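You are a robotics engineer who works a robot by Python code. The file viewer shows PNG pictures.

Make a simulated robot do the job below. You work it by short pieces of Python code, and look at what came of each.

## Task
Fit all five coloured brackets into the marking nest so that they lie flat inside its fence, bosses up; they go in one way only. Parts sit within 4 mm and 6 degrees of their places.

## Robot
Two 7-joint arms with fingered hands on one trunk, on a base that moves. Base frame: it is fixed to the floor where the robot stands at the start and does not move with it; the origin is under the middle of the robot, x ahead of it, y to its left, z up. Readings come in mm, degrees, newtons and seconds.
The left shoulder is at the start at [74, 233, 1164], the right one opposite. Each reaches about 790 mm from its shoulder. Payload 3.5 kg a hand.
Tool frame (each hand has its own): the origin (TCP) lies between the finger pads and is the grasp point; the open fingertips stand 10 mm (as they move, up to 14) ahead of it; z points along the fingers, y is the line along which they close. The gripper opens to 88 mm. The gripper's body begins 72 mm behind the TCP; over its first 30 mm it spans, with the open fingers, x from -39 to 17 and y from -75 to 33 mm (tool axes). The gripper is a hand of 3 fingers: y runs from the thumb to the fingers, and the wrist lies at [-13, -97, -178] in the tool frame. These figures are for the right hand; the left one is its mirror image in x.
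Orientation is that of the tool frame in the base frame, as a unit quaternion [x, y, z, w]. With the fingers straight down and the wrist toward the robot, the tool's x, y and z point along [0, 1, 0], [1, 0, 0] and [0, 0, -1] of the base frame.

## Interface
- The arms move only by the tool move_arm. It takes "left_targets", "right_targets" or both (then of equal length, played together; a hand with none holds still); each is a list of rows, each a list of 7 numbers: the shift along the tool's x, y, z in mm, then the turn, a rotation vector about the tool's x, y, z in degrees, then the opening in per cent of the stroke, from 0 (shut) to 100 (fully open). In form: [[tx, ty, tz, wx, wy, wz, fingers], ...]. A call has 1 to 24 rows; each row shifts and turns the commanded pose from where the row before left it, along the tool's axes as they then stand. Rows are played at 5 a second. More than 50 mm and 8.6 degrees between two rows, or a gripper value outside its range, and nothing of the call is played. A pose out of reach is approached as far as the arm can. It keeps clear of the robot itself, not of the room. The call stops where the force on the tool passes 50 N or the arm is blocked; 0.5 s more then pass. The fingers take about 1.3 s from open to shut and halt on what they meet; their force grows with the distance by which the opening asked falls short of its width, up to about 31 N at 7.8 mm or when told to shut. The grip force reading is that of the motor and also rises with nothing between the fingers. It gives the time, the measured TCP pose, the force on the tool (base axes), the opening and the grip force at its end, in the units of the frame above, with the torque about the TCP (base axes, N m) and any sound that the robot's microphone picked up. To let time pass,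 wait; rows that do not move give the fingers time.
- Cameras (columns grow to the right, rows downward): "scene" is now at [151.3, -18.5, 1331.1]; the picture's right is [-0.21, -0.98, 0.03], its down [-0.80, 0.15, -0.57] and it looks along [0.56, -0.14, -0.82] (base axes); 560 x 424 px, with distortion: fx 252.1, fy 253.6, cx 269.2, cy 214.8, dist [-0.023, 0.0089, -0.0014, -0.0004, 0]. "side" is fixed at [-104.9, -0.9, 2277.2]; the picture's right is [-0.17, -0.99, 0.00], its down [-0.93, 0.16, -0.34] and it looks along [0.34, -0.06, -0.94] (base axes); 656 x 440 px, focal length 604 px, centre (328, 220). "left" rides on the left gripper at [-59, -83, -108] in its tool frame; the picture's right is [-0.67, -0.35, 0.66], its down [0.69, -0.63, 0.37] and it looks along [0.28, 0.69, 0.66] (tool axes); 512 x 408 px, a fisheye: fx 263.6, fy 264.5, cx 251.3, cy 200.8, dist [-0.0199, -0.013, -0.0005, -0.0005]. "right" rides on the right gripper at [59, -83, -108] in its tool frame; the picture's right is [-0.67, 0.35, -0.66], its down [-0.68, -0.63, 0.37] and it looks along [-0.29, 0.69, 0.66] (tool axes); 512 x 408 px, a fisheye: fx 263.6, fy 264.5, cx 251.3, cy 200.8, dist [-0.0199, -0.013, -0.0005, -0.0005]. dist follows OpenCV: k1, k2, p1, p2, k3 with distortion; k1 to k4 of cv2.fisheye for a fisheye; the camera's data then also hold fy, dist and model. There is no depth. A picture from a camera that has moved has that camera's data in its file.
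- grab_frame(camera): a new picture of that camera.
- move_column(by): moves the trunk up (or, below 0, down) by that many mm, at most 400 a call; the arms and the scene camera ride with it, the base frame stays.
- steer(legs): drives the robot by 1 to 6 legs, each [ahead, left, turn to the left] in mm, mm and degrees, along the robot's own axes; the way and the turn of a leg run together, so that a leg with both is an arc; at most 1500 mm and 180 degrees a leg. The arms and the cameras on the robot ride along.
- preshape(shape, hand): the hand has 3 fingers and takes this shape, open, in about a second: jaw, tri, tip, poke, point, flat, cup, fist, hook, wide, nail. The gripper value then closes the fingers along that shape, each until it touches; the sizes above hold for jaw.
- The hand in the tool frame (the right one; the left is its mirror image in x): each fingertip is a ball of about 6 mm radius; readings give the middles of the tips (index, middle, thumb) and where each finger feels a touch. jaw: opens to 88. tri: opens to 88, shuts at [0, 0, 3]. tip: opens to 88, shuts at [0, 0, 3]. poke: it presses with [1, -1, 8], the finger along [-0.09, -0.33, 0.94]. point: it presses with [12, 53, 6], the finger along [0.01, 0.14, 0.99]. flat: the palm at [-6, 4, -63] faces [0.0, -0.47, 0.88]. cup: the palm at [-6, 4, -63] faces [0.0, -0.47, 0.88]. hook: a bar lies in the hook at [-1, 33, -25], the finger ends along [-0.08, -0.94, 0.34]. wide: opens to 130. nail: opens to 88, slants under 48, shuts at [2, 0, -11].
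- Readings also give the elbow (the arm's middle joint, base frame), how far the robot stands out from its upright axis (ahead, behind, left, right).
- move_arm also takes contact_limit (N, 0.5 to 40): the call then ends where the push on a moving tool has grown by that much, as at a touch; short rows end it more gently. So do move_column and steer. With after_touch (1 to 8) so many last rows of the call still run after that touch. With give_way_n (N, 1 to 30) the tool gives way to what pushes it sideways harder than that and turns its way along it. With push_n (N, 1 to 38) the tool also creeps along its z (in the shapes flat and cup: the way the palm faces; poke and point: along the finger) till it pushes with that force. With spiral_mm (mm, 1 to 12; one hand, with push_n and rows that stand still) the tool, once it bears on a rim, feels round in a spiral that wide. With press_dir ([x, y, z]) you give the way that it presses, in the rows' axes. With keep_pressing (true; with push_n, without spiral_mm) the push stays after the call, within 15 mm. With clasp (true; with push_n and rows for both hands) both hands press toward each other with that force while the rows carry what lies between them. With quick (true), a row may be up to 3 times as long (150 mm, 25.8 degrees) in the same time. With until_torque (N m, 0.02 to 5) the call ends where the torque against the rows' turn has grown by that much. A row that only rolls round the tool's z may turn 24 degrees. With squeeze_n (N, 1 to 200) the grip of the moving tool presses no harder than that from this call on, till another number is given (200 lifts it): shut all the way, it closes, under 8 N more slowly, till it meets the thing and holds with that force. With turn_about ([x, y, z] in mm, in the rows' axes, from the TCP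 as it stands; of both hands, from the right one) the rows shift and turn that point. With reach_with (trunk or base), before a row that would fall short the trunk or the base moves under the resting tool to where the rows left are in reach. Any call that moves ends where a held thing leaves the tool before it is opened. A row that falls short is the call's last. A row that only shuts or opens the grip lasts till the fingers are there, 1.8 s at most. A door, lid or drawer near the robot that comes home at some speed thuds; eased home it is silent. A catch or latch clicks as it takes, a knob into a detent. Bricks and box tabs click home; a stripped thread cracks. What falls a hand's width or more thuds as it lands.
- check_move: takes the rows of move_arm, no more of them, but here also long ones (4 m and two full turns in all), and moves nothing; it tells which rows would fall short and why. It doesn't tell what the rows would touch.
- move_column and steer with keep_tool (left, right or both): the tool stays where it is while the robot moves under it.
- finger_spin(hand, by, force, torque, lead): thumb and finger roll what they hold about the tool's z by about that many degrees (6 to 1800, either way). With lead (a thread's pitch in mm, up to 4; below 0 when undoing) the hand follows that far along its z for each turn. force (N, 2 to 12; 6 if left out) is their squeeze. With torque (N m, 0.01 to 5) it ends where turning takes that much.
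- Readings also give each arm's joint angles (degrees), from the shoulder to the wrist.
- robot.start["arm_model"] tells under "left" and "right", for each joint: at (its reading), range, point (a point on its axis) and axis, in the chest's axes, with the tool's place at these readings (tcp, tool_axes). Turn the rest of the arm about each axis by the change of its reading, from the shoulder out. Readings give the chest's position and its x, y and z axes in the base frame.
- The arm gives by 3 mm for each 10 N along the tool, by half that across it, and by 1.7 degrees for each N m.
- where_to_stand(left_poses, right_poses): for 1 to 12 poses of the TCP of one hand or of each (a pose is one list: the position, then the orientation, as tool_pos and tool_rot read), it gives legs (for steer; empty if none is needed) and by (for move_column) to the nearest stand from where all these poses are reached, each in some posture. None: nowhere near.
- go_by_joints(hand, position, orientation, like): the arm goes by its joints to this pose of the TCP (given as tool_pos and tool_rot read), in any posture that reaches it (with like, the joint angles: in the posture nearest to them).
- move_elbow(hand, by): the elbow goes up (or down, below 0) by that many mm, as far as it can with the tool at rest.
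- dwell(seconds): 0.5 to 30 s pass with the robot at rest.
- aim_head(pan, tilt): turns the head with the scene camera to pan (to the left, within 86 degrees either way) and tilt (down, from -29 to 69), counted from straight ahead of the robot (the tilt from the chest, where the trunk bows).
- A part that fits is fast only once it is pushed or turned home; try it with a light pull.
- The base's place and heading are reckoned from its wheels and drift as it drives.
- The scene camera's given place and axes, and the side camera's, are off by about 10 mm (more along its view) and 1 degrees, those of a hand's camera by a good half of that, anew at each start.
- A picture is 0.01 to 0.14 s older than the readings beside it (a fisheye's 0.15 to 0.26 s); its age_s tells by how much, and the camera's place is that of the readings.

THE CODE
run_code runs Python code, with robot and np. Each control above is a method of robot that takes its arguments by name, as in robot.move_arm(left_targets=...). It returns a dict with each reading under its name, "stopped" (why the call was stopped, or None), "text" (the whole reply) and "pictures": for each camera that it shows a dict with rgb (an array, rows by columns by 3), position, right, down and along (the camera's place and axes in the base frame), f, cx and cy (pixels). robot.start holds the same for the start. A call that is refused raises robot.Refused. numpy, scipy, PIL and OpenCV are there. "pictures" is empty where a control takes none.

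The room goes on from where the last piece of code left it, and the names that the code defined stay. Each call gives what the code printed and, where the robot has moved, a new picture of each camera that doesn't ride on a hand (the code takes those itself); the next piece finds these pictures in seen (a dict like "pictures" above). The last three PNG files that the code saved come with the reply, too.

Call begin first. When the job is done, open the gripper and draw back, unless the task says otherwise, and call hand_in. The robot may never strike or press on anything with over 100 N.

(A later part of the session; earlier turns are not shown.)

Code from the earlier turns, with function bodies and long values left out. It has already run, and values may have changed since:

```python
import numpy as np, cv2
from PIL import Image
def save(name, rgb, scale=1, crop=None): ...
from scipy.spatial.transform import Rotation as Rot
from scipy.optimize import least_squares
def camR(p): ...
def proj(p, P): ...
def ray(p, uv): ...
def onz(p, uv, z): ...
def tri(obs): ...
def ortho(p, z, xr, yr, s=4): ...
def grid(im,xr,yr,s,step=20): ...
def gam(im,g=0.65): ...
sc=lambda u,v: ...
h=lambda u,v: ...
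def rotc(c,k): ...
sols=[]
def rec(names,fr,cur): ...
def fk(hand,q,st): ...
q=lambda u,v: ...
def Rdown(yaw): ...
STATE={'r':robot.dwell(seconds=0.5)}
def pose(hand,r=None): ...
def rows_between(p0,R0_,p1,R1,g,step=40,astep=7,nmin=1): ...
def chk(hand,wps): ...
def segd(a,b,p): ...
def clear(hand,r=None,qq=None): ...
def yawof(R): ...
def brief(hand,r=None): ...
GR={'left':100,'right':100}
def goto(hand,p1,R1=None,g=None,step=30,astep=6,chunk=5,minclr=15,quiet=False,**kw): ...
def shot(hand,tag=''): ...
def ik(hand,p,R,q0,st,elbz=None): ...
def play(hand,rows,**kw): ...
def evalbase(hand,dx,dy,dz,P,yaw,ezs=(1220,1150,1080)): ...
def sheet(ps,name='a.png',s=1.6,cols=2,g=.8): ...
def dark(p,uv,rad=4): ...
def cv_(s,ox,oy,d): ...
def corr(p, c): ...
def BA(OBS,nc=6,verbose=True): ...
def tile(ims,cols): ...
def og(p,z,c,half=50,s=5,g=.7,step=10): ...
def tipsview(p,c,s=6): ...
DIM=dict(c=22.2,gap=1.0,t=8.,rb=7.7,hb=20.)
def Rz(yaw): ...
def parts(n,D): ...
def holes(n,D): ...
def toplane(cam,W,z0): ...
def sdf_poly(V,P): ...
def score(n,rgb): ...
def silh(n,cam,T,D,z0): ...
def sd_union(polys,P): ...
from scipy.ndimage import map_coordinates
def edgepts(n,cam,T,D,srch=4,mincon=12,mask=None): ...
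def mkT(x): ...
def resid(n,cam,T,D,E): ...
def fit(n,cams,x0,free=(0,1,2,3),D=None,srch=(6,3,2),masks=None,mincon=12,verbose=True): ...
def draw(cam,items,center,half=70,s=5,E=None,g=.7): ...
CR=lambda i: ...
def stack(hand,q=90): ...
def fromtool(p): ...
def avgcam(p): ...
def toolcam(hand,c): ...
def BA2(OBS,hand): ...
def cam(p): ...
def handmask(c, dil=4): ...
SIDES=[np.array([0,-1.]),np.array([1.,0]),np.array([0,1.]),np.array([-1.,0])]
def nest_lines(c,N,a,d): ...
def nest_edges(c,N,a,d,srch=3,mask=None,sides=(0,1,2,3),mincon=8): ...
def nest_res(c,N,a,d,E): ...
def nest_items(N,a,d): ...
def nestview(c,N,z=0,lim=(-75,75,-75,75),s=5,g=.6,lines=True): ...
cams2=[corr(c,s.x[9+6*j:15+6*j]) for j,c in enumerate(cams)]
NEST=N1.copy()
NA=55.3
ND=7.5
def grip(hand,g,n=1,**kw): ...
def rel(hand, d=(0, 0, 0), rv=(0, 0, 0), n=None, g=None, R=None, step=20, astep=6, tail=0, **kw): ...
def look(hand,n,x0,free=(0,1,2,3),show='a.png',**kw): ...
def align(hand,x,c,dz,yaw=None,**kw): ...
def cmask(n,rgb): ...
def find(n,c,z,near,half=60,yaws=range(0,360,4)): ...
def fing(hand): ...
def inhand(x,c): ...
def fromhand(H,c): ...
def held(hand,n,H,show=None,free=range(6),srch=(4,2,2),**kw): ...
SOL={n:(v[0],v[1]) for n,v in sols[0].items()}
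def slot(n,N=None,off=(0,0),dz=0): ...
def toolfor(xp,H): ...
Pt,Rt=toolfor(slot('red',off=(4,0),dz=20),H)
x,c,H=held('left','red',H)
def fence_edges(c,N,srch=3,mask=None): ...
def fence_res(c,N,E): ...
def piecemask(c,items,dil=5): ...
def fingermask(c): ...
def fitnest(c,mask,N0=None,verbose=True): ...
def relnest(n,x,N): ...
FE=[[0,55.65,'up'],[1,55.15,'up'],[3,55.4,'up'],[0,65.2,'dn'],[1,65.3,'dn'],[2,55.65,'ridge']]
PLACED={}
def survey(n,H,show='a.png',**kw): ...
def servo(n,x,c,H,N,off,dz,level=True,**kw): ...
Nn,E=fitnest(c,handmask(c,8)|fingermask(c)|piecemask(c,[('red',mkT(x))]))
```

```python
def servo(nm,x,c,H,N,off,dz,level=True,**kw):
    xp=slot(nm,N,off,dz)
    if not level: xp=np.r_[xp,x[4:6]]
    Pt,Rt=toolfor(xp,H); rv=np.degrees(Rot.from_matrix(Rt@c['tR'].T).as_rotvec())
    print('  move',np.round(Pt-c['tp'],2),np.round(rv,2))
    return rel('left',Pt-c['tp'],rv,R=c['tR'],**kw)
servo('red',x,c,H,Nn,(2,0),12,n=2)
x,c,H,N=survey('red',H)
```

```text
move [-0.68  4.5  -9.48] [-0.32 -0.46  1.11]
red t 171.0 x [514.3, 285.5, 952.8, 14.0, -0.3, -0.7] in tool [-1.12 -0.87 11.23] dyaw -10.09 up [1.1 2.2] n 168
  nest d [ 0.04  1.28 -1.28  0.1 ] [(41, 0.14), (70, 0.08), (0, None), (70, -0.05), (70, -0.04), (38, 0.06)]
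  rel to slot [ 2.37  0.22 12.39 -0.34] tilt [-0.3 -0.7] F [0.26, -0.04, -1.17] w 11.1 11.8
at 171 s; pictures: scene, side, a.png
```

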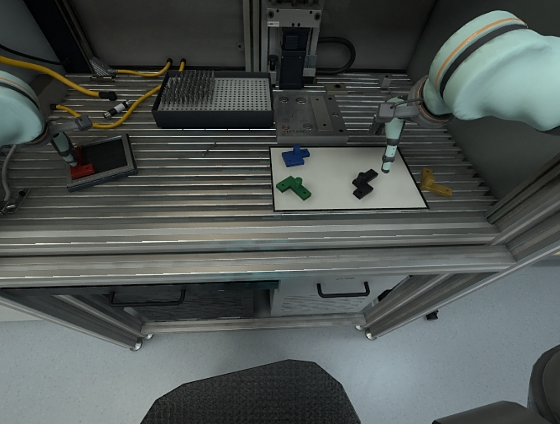

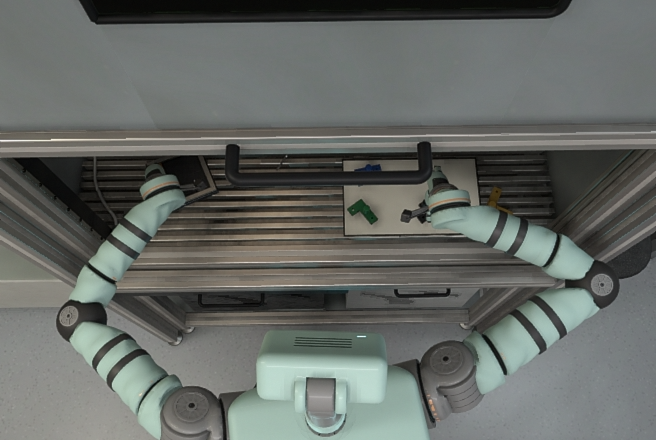

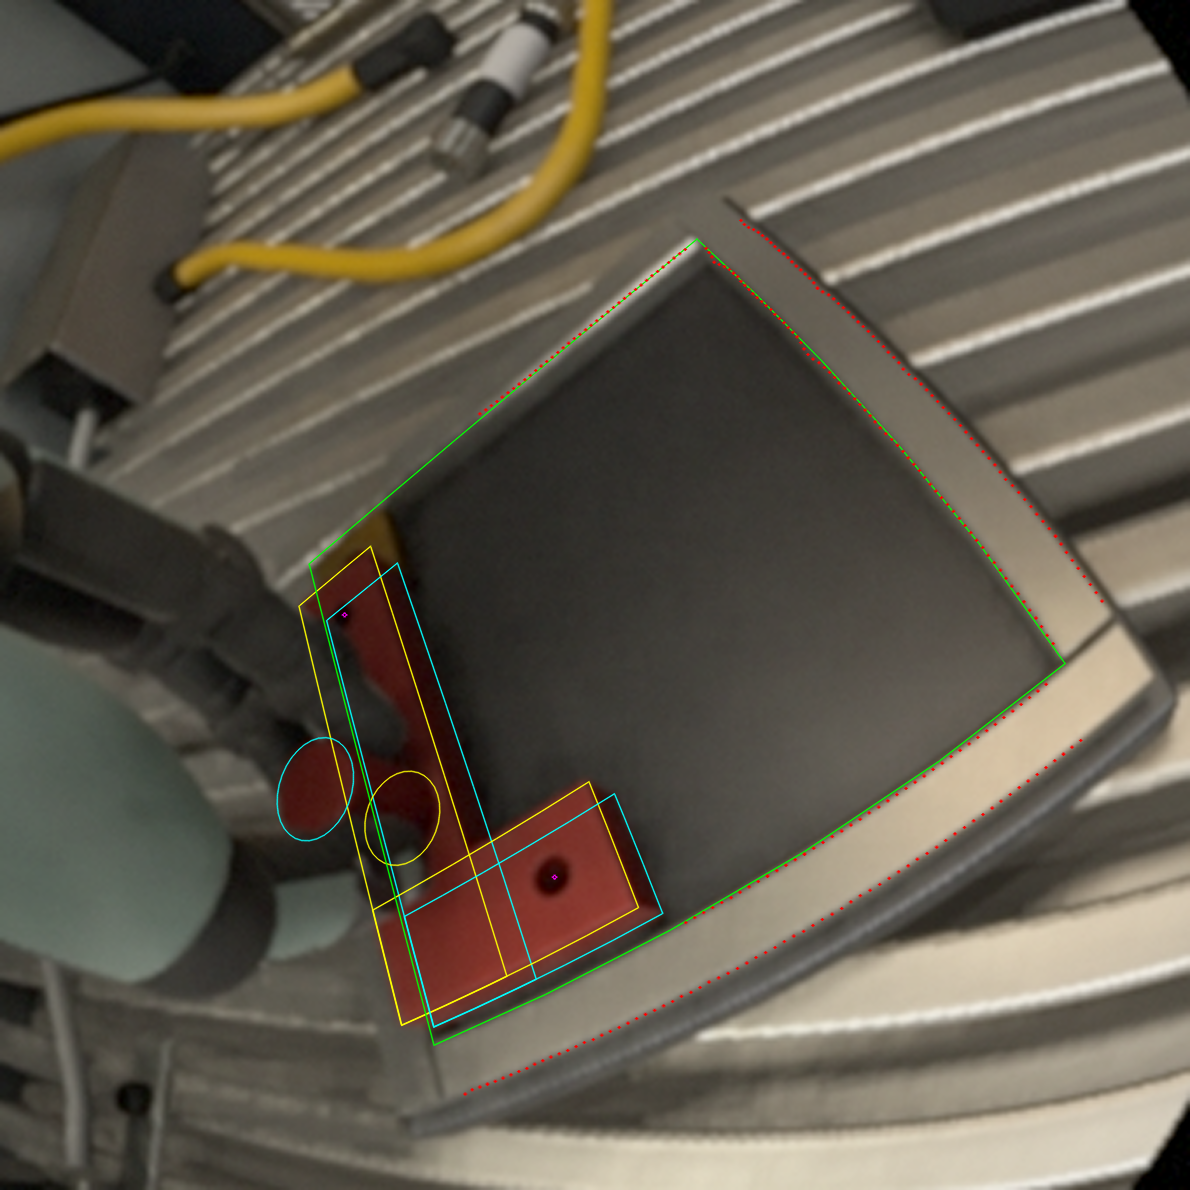

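```python
nR=mkT(N)[0]
rel('left',nR@[-1,-.3,0]+[0,0,-2],n=1)
r=rel('left',(0,0,-14),n=10,contact_limit=3); brief('left')
x,c,H,N=survey('red',H)
```

```text
["stopped in row 7 (left hand): the force on the tool changed by as much as was asked; the commanded pose now lies on the row's line, as far along as the tool got"]
left t 173.4 p [513.6 285.8 955.7] yaw 24.0 z [ 0.038  0.025 -0.999] F [0.2, -0.8, -0.6] w 10.9 gf 12.5 elb [186.0, 432.8, 1111.7] clr 54 stop stopped in row 7 (left hand): the force on the tool changed by as much as was asked; the commanded pose now lies on the row's line, as far along as the tool got
red t 173.9 x [515.2, 286.5, 942.7, 14.6, -0.2, 0.8] in tool [-0.29  1.22 12.69] dyaw -9.49 up [0.4 3.4] n 101
  nest d [ 0.03  1.01 -1.43  0.11] [(39, 0.18), (70, -0.05), (0, None), (70, -0.04), (70, 0.03), (51, -0.04)]
  rel to slot [1.38 1.44 2.42 0.17] tilt [-0.2  0.8] F [0.29, 0.11, -0.34] w 10.9 12.0
at 174 s; pictures: scene, side, a.png
```

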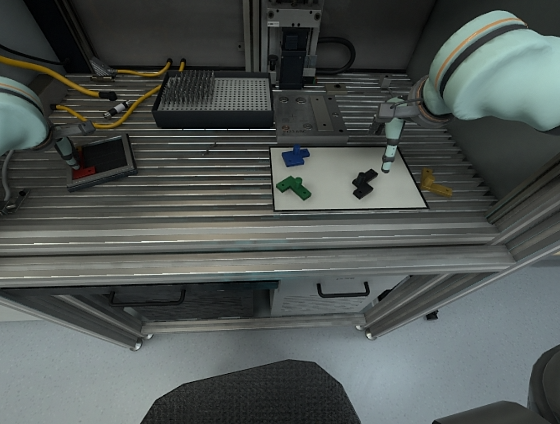

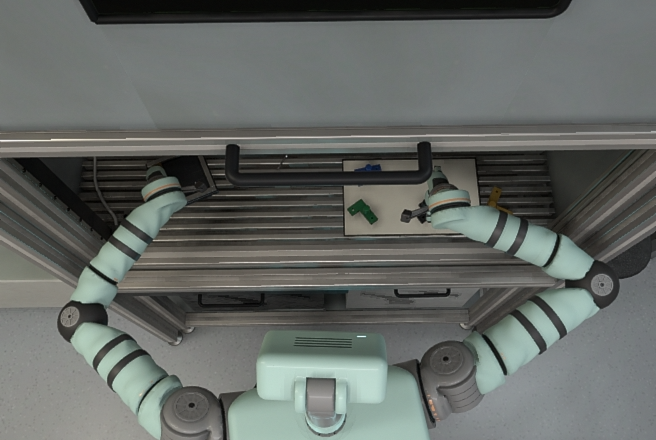

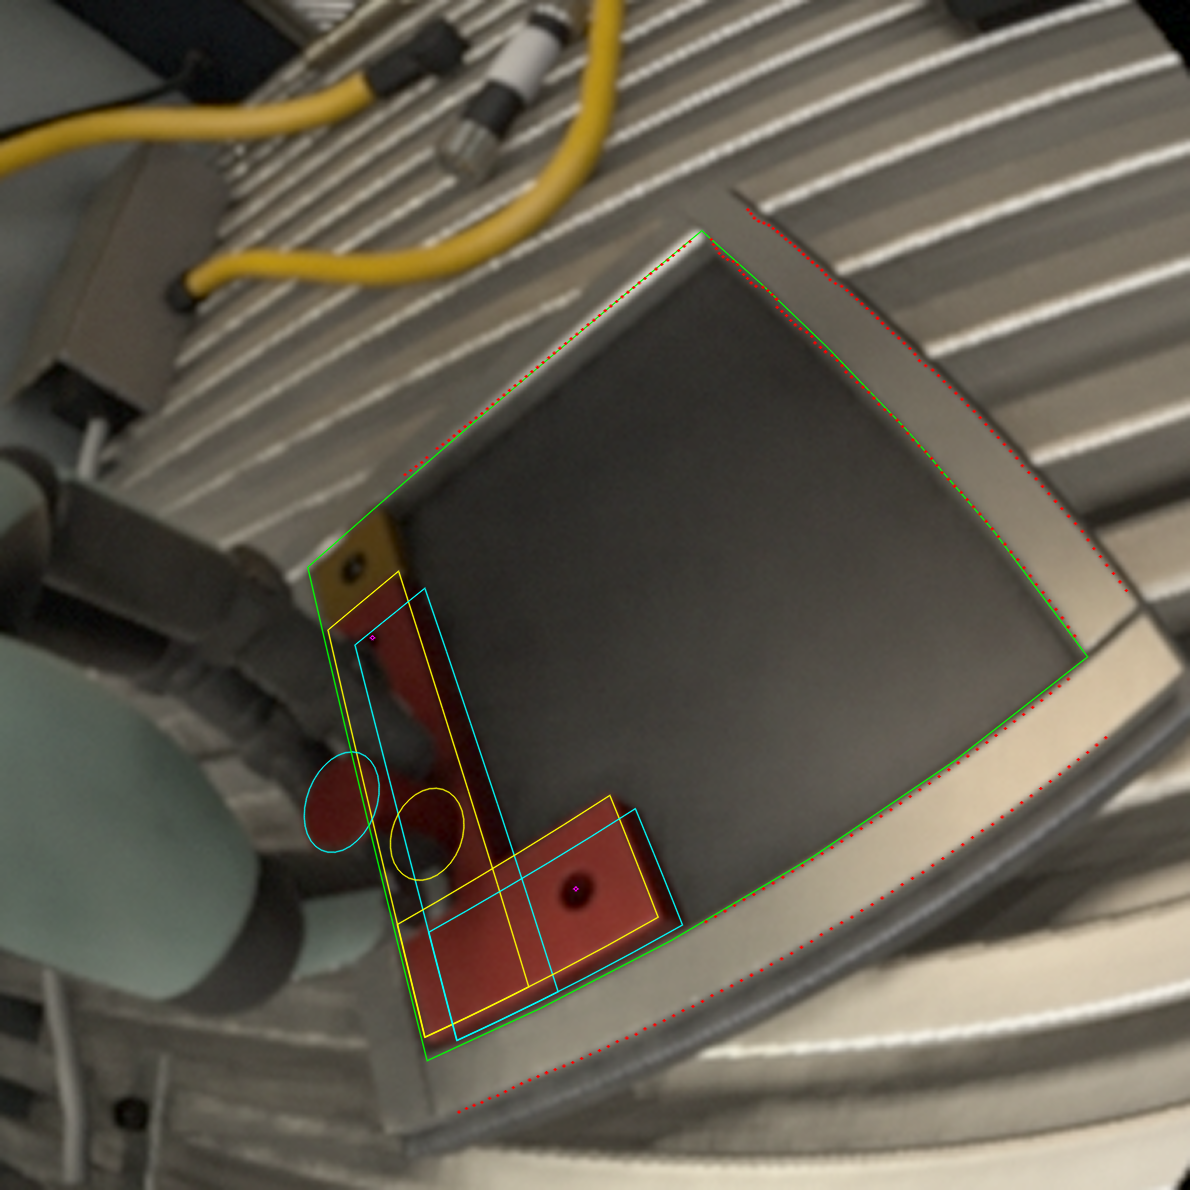

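```python
rel('left',nR@[-1.8,-.6,0]+[0,0,.3],n=2,tail=2); brief('left')
x,c,H,N=survey('red',H,show=None,mincon=6)
grip('left',24,squeeze_n=12); grip('left',36); fing('left')
rel('left',(0,0,30),n=3)
goto('left',(525,272,1005),25)
PLACED['red']=True
def inspect(names,show='a.png',dz=2,free=(0,1,3),mincon=6):
    p=shot('left','inspect'); c=cam(p); hm=handmask(c,8)
    N,E=fitnest(c,hm)
    items=[];out={}
    for n in names:
        x,Es=fit(n,[c],slot(n,N,dz=dz),free=free,masks=[handmask(c) if n!='green' else np.zeros_like(hm)],srch=(4,2,2),mincon=mincon,verbose=False)
        out[n]=relnest(n,x,N); print(n,np.round(out[n],2),len(Es[0][0]),np.round(x[4:],1)); items.append((n,mkT(x)))
    Image.fromarray(np.hstack([draw(c,items+nest_items(N,55.4,ND)[:1],N[:3],140,3),nestview(c,N,dz,(-70,70,-70,70),6)])).save(show)
    return c,N,out
c,N,o=inspect(['red'],free=(0,1,2,3))
```

```text
left t 174.8 p [513.  287.5 955. ] yaw 23.9 z [ 0.037  0.028 -0.999] F [1.9, -1.1, 0.8] w 11.4 gf 11.5 elb [189.4, 433.9, 1110.3] clr 53 stop None
red t 175.3 x [515.2, 289.6, 941.1, 13.4, -0.7, 0.1] in tool [ 0.24  2.41 14.04] dyaw -10.60 up [1.2 3. ] n 168
  nest d [-0.02  1.27 -1.83  0.06] [(41, 0.16), (70, 0.09), (0, None), (70, -0.04), (70, -0.05), (52, 0.02)]
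  rel to slot [-1.42  2.17  1.22 -0.94] tilt [-0.7  0.1] F [1.46, -1.18, 0.66] w 11.4 11.7
   177.5 w 31.7 gf 0.0 [[-7.3, 21.6, 3.5], [6.9, 20.7, 2.6], [0.3, -21.9, 2.4]] None
left t 179.3 p [ 523.2  271.8 1003.7] yaw 24.9 z [-0.001  0.006 -1.   ] F [-1.0, -0.1, 0.5] w 31.6 gf 0.1 elb [205.9, 414.2, 1132.3] clr 52 stop None
  nest d [-0.43  0.53 -0.99 -0.11] [(70, 0.07), (70, 0.15), (46, 0.15), (70, -0.09), (70, -0.06), (52, -0.12)]
red [-1.45  1.04  0.32  0.28] 147 []
at 180 s; pictures: scene, side, a.png
```

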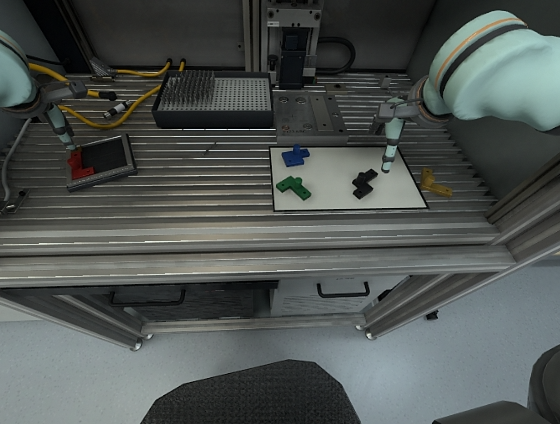

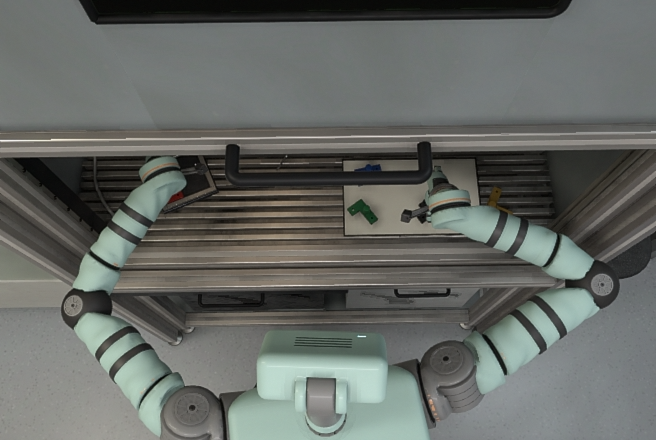

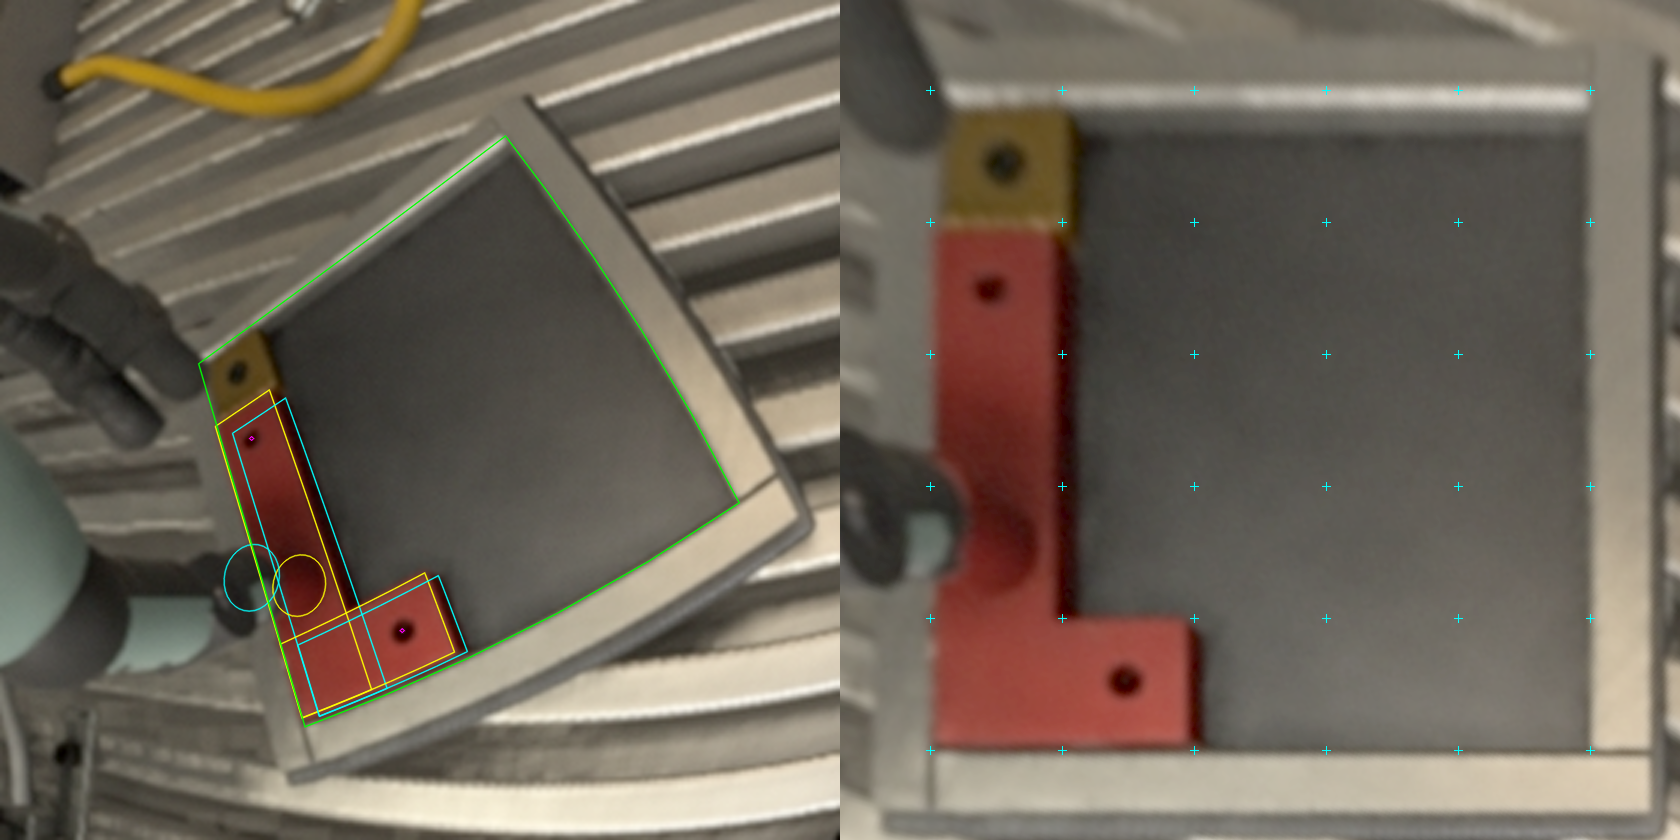

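```python
NEST[2]-=0.8; NEST[1]+=0.6
goto('left',(505,290,1040),15)
r=robot.preshape(shape='tri',hand='right'); STATE['r']=r
for g in (40,):
    grip('right',g,squeeze_n=12); fing('right')
goto('right',(345,-400,1010),-25,chunk=3)
goto('right',(345,-462,990),-25,chunk=2)
x,c=look('right','yellow',[345.6,-467.9,929.3,-35],free=(0,1,2,3))
```

```text
left t 180.7 p [ 505.1  289.6 1041.8] yaw 15.1 z [ 0.004 -0.001 -1.   ] F [0.0, 0.7, -0.3] w 31.6 gf 0.1 elb [182.9, 441.1, 1151.8] clr 44 stop None
   183.3 w 34.9 gf 0.1 [[6.9, 22.9, 3.2], [-6.7, 23.2, 2.8], [0.2, -25.3, 3.4]] None
right t 185.8 p [ 344.6 -398.1 1010.8] yaw -24.9 z [-0.001  0.002 -1.   ] F [0.2, 0.5, 0.1] w 35.2 gf 0.0 elb [10.5, -528.0, 1230.0] clr 59 stop None
right t 187.3 p [ 344.8 -465.2  990.3] yaw -24.7 z [ 0.001  0.003 -1.   ] F [-1.0, 0.1, 0.3] w 35.2 gf 0.2 elb [-14.8, -522.0, 1248.4] clr 36 stop None
yellow [ 344.06 -465.59  929.01  -35.24] n 184 mad 0.20 mean -0.05
  tool [ 343.8 -464.2  990. ] yaw -24.8 z [-0.001  0.001 -1.   ]  boss foot in tool [-1.2  0.9 61. ]
at 188 s; pictures: scene, side, a.png
```

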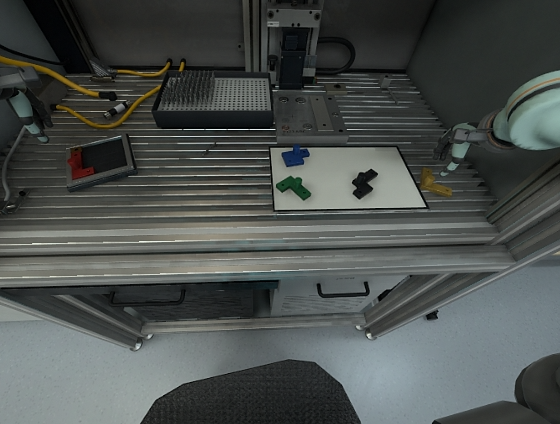

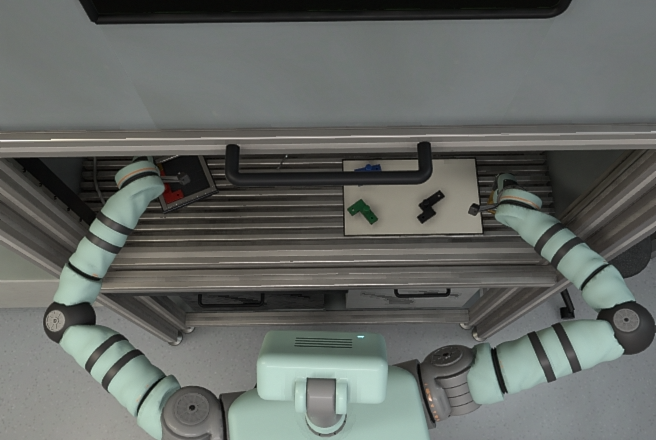

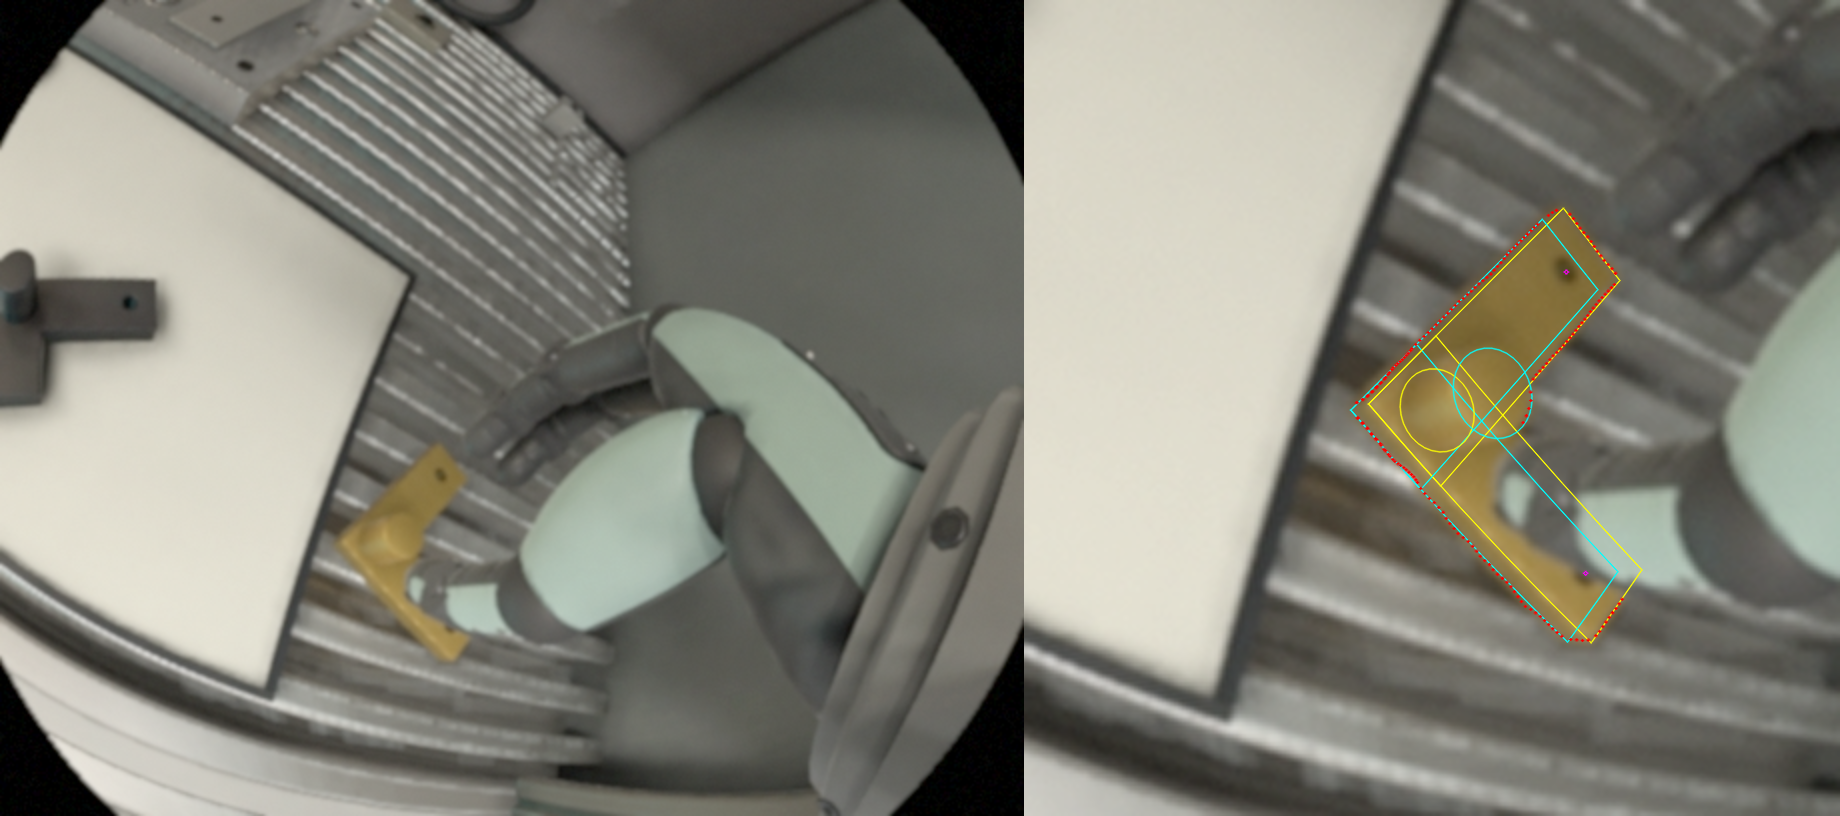

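```python
def descend(hand,nm,x,c,yaw=None,dz=13,**kw):
    align(hand,x,c,33,yaw)
    x,c=look(hand,nm,x,show=None,**kw)
    r=align(hand,x,c,dz,yaw,contact_limit=4); brief(hand)
    x,c=look(hand,nm,x,show=None,**kw)
    b=c['tR'].T@(x[:3]-c['tp'])
    if np.hypot(b[0],b[1])>.8 or abs(b[2]-dz)>1.2:
        assert np.hypot(b[0],b[1])<5 and abs(b[2]-dz)<4
        play(hand,[[b[0],b[1],b[2]-dz,0,0,0,GR[hand]]]); x,c=look(hand,nm,x,show=None,**kw)
    return x,c
def close(hand,nm,x,c,show='a.png',**kw):
    H=inhand(x,c)
    grip(hand,26,squeeze_n=6); grip(hand,12.5,squeeze_n=6); fing(hand)
    grip(hand,8,squeeze_n=12); fing(hand)
    x,c,H=held(hand,nm,H,show,srch=(6,3,2),**kw); fing(hand)
    return x,c,H
x,c=descend('right','yellow',x,c)
x,c,H=close('right','yellow',x,c)
if np.hypot(*H[1][:2])<2.5:
    rel('right',(0,0,8),n=2); x,c,H=held('right','yellow',H,'a.png'); fing('right')
```

```text
move [  0.2  -1.4 -28. ] [-0.05 -0.04  0.  ]
yellow [ 344.47 -465.05  928.47  -34.69] n 139 mad 0.26 mean -0.02
  tool [ 344.9 -464.   961.2] yaw -24.8 z [ 0.  0. -1.]  boss foot in tool [-1.2  0.  32.7]
  move [ -0.5  -1.1 -19.7] [-0.01  0.02 -0.  ]
right t 190.3 p [ 345.2 -466.6  942.7] yaw -24.8 z [ 0.  0. -1.] F [1.0, 0.3, -1.0] w 35.2 gf 0.2 elb [-4.5, -529.3, 1227.3] clr 32 stop None
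yellow [ 344.23 -465.5   929.88  -34.7 ] n 95 mad 0.47 mean -0.03
  tool [ 344.9 -466.5  942.3] yaw -24.8 z [ 0.001  0.    -1.   ]  boss foot in tool [ 0.6 -1.1 12.4]
yellow [ 345.1  -464.91  929.67  -34.93] n 95 mad 0.36 mean -0.02
  tool [ 345.1 -465.4  943.1] yaw -24.8 z [-0.     0.001 -1.   ]  boss foot in tool [ 0.4 -0.2 13.5]
   194.0 w 14.5 gf 4.9 [[7.0, 11.4, 3.4], [-7.1, 11.5, 2.1], [-0.2, -10.9, 2.1]] [[5.6, 8.2, 2.9], [-4.9, 8.2, 2.2], [0.6, -5.5, 1.9]]
   194.7 w 12.7 gf 9.2 [[6.8, 11.3, 2.8], [-7.1, 11.1, 3.0], [-0.5, -10.1, 1.3]] [[4.9, 7.7, 2.8], [-5.4, 8.1, 4.5], [0.0, -5.9, 1.7]]
yellow t 195.2 x [346.9, -465.5, 929.2, -37.5, 3.2, 5.0] in tool [ 0.73  1.54 13.9 ] dyaw -12.68 up [-0.8  5.9] n 122
   195.2 w 12.4 gf 8.7 [[6.6, 12.4, 3.2], [-7.1, 11.1, 3.0], [1.3, -9.7, 2.2]] [[5.2, 8.0, 2.8], [-5.4, 8.0, 4.6], [0.4, -4.9, 1.3]]
yellow t 196.6 x [345.7, -464.5, 937.9, -36.0, 6.9, 6.6] in tool [ 1.51  0.78 13.79] dyaw -11.25 up [-3.5  8.9] n 130
   196.6 w 10.8 gf 11.9 [[7.6, 10.4, 3.3], [-7.1, 11.1, 3.0], [-0.3, -9.8, 1.6]] [[5.3, 7.8, 3.0], [-4.9, 7.8, 3.1], [-0.3, -5.4, 2.3]]
at 197 s; pictures: scene, side, a.png
```

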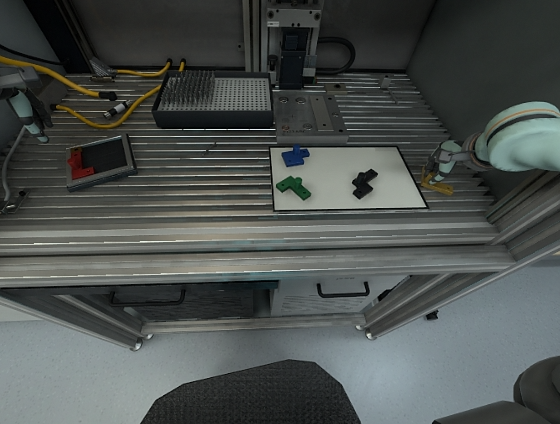

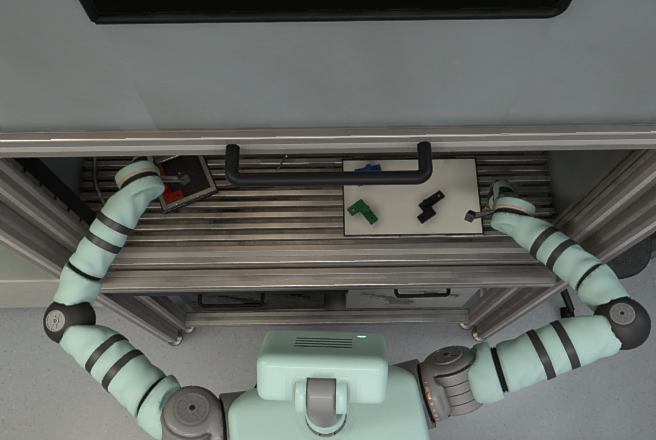

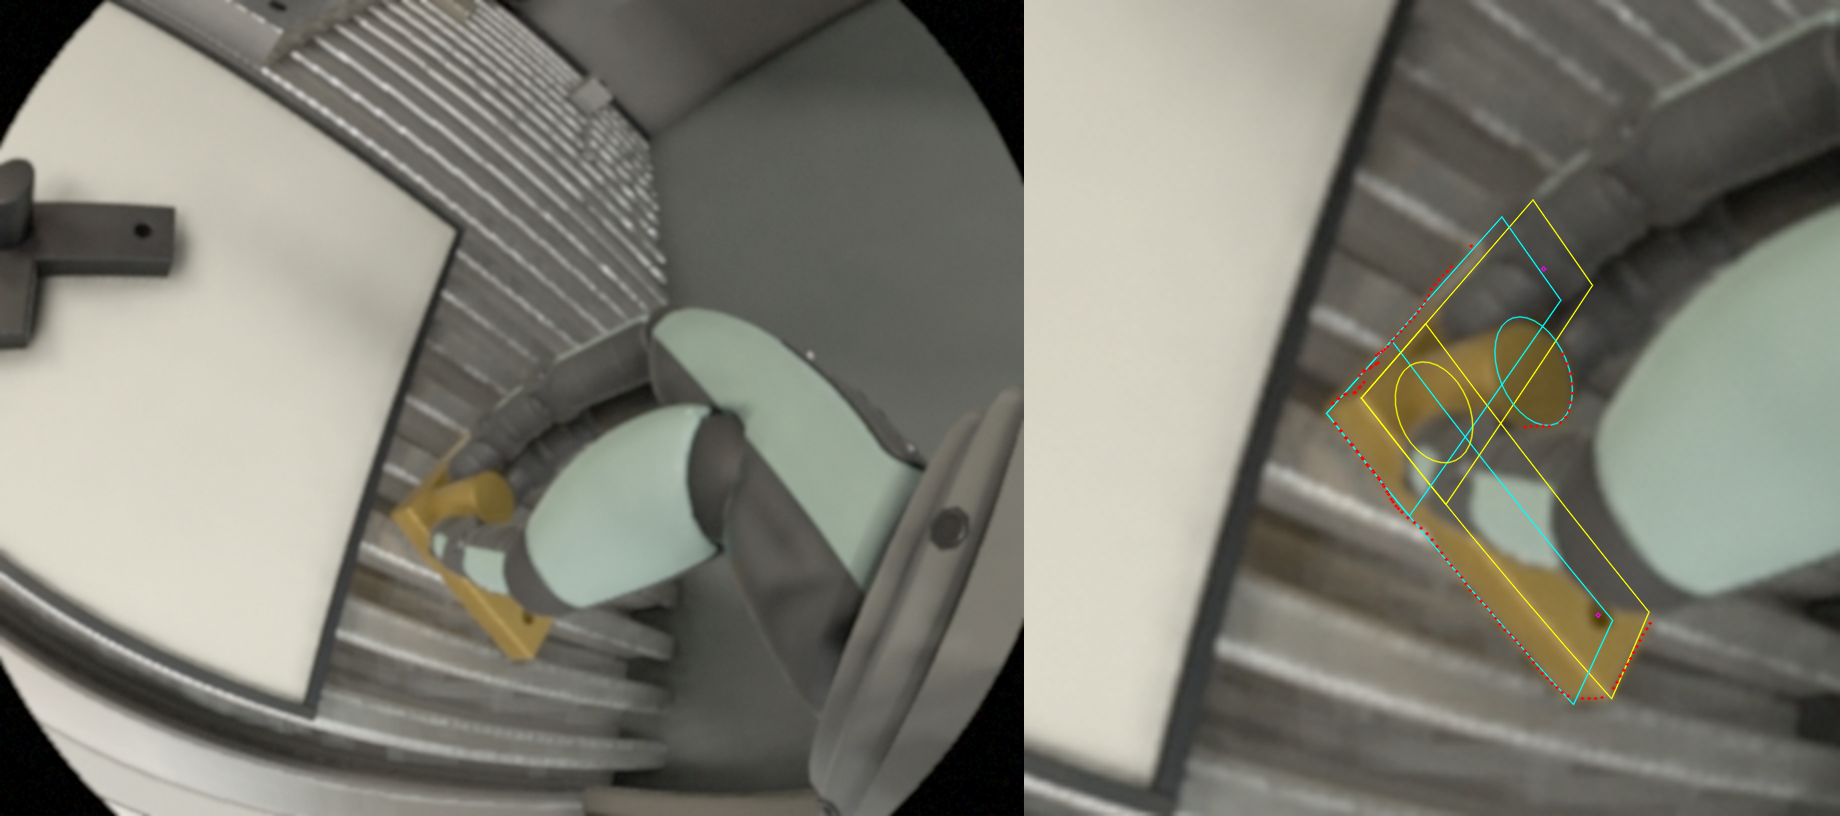

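```python
rel('right',(0,0,14),n=2); x,c,H1=held('right','yellow',H); fing('right')
STATE['r']=robot.dwell(seconds=1); x,c,H2=held('right','yellow',H1,'a.png'); fing('right')
d=np.degrees(Rot.from_matrix(H2[0]@H[0].T).magnitude()); print(d)
if d<6:
    H=H2
    goto('right',(350,-455,1000),-25,step=15)
    goto('right',(425,-35,1000),-50,step=25,chunk=20); fing('right')
    goto('right',(425,-35,962),-50,step=10)
    x,c,H=held('right','yellow',H,'a.png'); fing('right')
```

```text
yellow t 197.9 x [344.3, -464.6, 953.6, -36.3, 6.0, 5.9] in tool [ 1.77  0.27 12.71] dyaw -11.46 up [-2.9  7.9] n 121
   197.9 w 11.7 gf 11.6 [[7.6, 10.4, 3.3], [-7.5, 10.7, 2.8], [-0.3, -9.8, 1.6]] [[5.1, 7.5, 4.0], [-4.8, 7.7, 3.0], [0.0, -5.6, 1.8]]
yellow t 199.4 x [344.4, -464.7, 953.4, -36.3, 6.4, 6.7] in tool [ 1.7   0.33 12.84] dyaw -11.51 up [-3.   8.7] n 124
   199.4 w 11.7 gf 12.4 [[7.6, 10.4, 3.3], [-7.5, 10.7, 2.8], [-0.3, -9.8, 1.6]] [[4.9, 8.4, 2.8], [-4.7, 8.0, 2.6], [-0.7, -6.0, 2.3]]
0.5606647348260648
right t 200.4 p [ 350.8 -454.1  999.5] yaw -25.3 z [ 0.001  0.003 -1.   ] F [0.3, -0.2, -1.3] w 11.7 gf 12.2 elb [-9.3, -526.0, 1243.9] clr 39 stop None
right t 204.5 p [424.6 -34.1 995.7] yaw -49.7 z [ 0.002 -0.006 -1.   ] F [0.4, -0.4, -0.3] w 11.7 gf 12.0 elb [262.2, -238.4, 1230.8] clr 256 stop None
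   204.5 w 11.7 gf 12.0 [[6.3, 10.8, 1.7], [-8.2, 9.0, 2.4], [-0.3, -9.8, 1.6]] [[4.9, 8.5, 2.4], [-6.5, 6.3, 2.4], [-0.3, -6.4, 2.2]]
right t 206.5 p [425.  -36.  964.2] yaw -50.1 z [ 0.006  0.    -1.   ] F [0.8, 1.0, -0.3] w 11.2 gf 12.0 elb [265.1, -237.4, 1211.1] clr 257 stop None
yellow t 207.0 x [427.0, -34.9, 949.7, -63.1, 8.9, 1.4] in tool [ 1.53  1.09 14.47] dyaw -13.00 up [-4.5  8. ] n 128
   207.0 w 11.2 gf 11.8 [[6.7, 10.9, 2.4], [-8.4, 10.2, 2.3], [0.7, -10.2, 2.4]] [[5.5, 8.0, 3.1], [-5.3, 7.0, 3.5], [-0.1, -5.7, 1.0]]
at 207 s; pictures: scene, side, a.png
```

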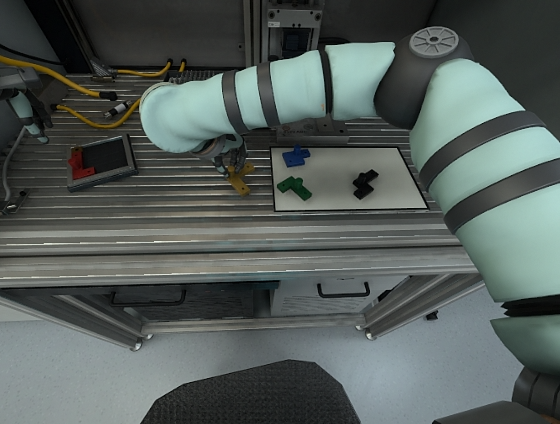

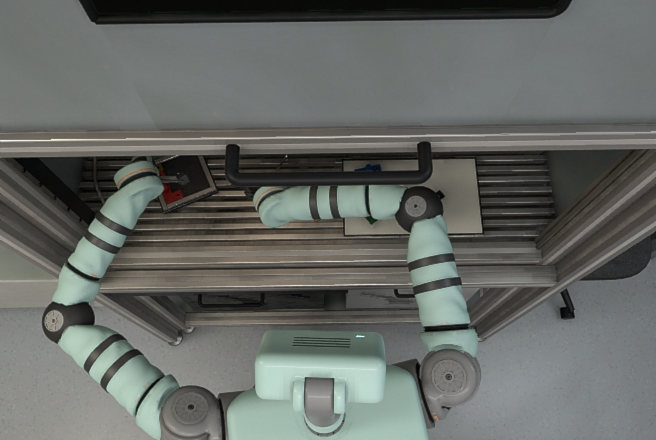

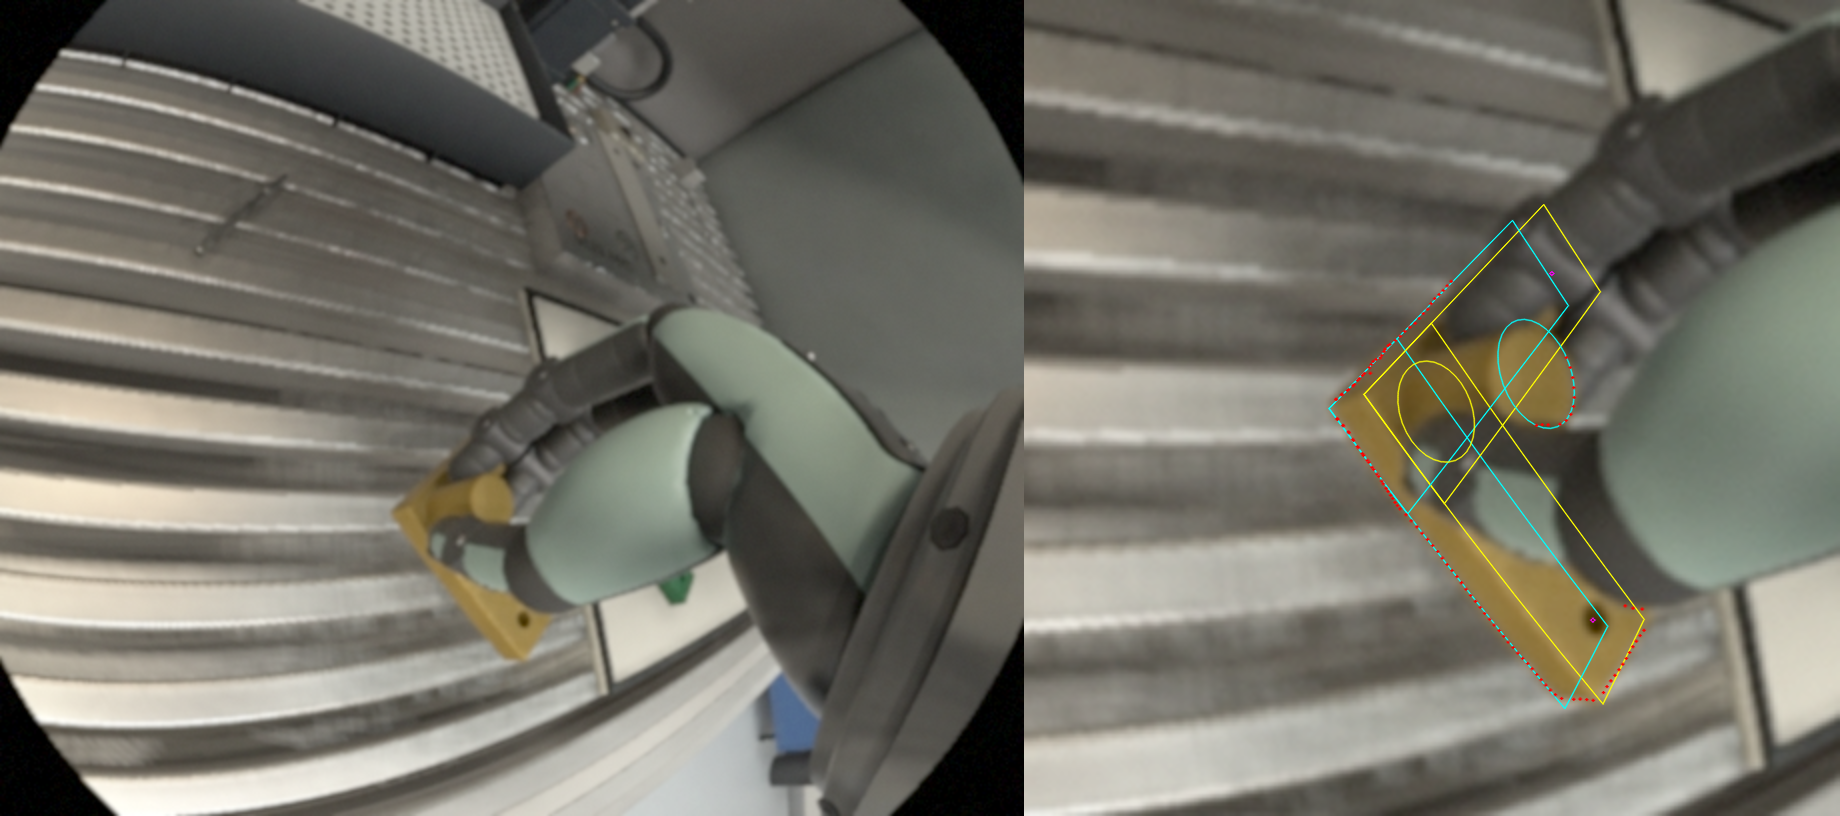

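```python
def setdown(hand,maxd=14):
    r=rel(hand,(0,0,-maxd),n=int(maxd/1.5),contact_limit=3); brief(hand); return r
def release(hand,up=35):
    grip(hand,24,squeeze_n=12); grip(hand,38); fing(hand); rel(hand,(0,0,up),n=3)
rel('right',(0,0,-10),n=2); r=setdown('right',15)
assert pose('right')[0][2]<947
release('right',50)
goto('right',(400,-200,1030),-30,chunk=10); goto('right',(350,-300,1040),-15,chunk=4)
goto('left',(470,130,1030),20,chunk=4); grip('left',38)
goto('left',(427,-33,1000),33,chunk=10)
c=cam(shot('left')); x=find('yellow',c,929.5,(427,-35)); print(x)
x,c=look('left','yellow',x)
```

```text
["stopped in row 10 (right hand): the force on the tool changed by as much as was asked; the commanded pose now lies on the row's line, as far along as the tool got"]
right t 210.2 p [424.6 -35.5 943.1] yaw -50.1 z [ 0.005 -0.002 -1.   ] F [-0.3, -0.6, 0.8] w 12.3 gf 12.2 elb [265.8, -234.9, 1200.1] clr 258 stop stopped in row 10 (right hand): the force on the tool changed by as much as was asked; the commanded pose now lies on the row's line, as far along as the tool got
   212.2 w 33.3 gf 0.1 [[7.1, 21.2, 3.3], [-6.7, 21.8, 2.1], [-1.6, -23.1, 2.0]] None
right t 215.2 p [ 399.8 -200.9 1030.9] yaw -30.2 z [-0.01   0.001 -1.   ] F [-0.1, 0.0, 0.2] w 33.5 gf 0.0 elb [188.4, -427.3, 1226.6] clr 77 stop None
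right t 217.2 p [ 348.5 -299.  1040. ] yaw -14.7 z [ 0.003 -0.    -1.   ] F [0.2, 0.8, -0.2] w 33.5 gf 0.0 elb [66.0, -512.2, 1230.5] clr 66 stop None
left t 219.6 p [ 469.9  127.9 1030.1] yaw 20.0 z [ 0.004  0.002 -1.   ] F [-0.3, -0.5, -0.1] w 31.6 gf 0.1 elb [242.8, 356.7, 1161.0] clr 100 stop None
left t 222.0 p [ 426.7  -30.7 1001.7] yaw 33.2 z [-0.008 -0.002 -1.   ] F [-0.7, -0.6, -0.3] w 33.5 gf 0.1 elb [265.9, 206.0, 1181.7] clr 209 stop None
[424.5 -36.5 929.5 -60. ]
yellow [424.32 -37.18 930.66 -60.58] n 182 mad 0.20 mean -0.11
  tool [ 426.2  -31.8 1001.6] yaw 33.2 z [-0.007 -0.002 -1.   ]  boss foot in tool [-3.7 -4.  71. ]
at 223 s; pictures: scene, side, a.png
```

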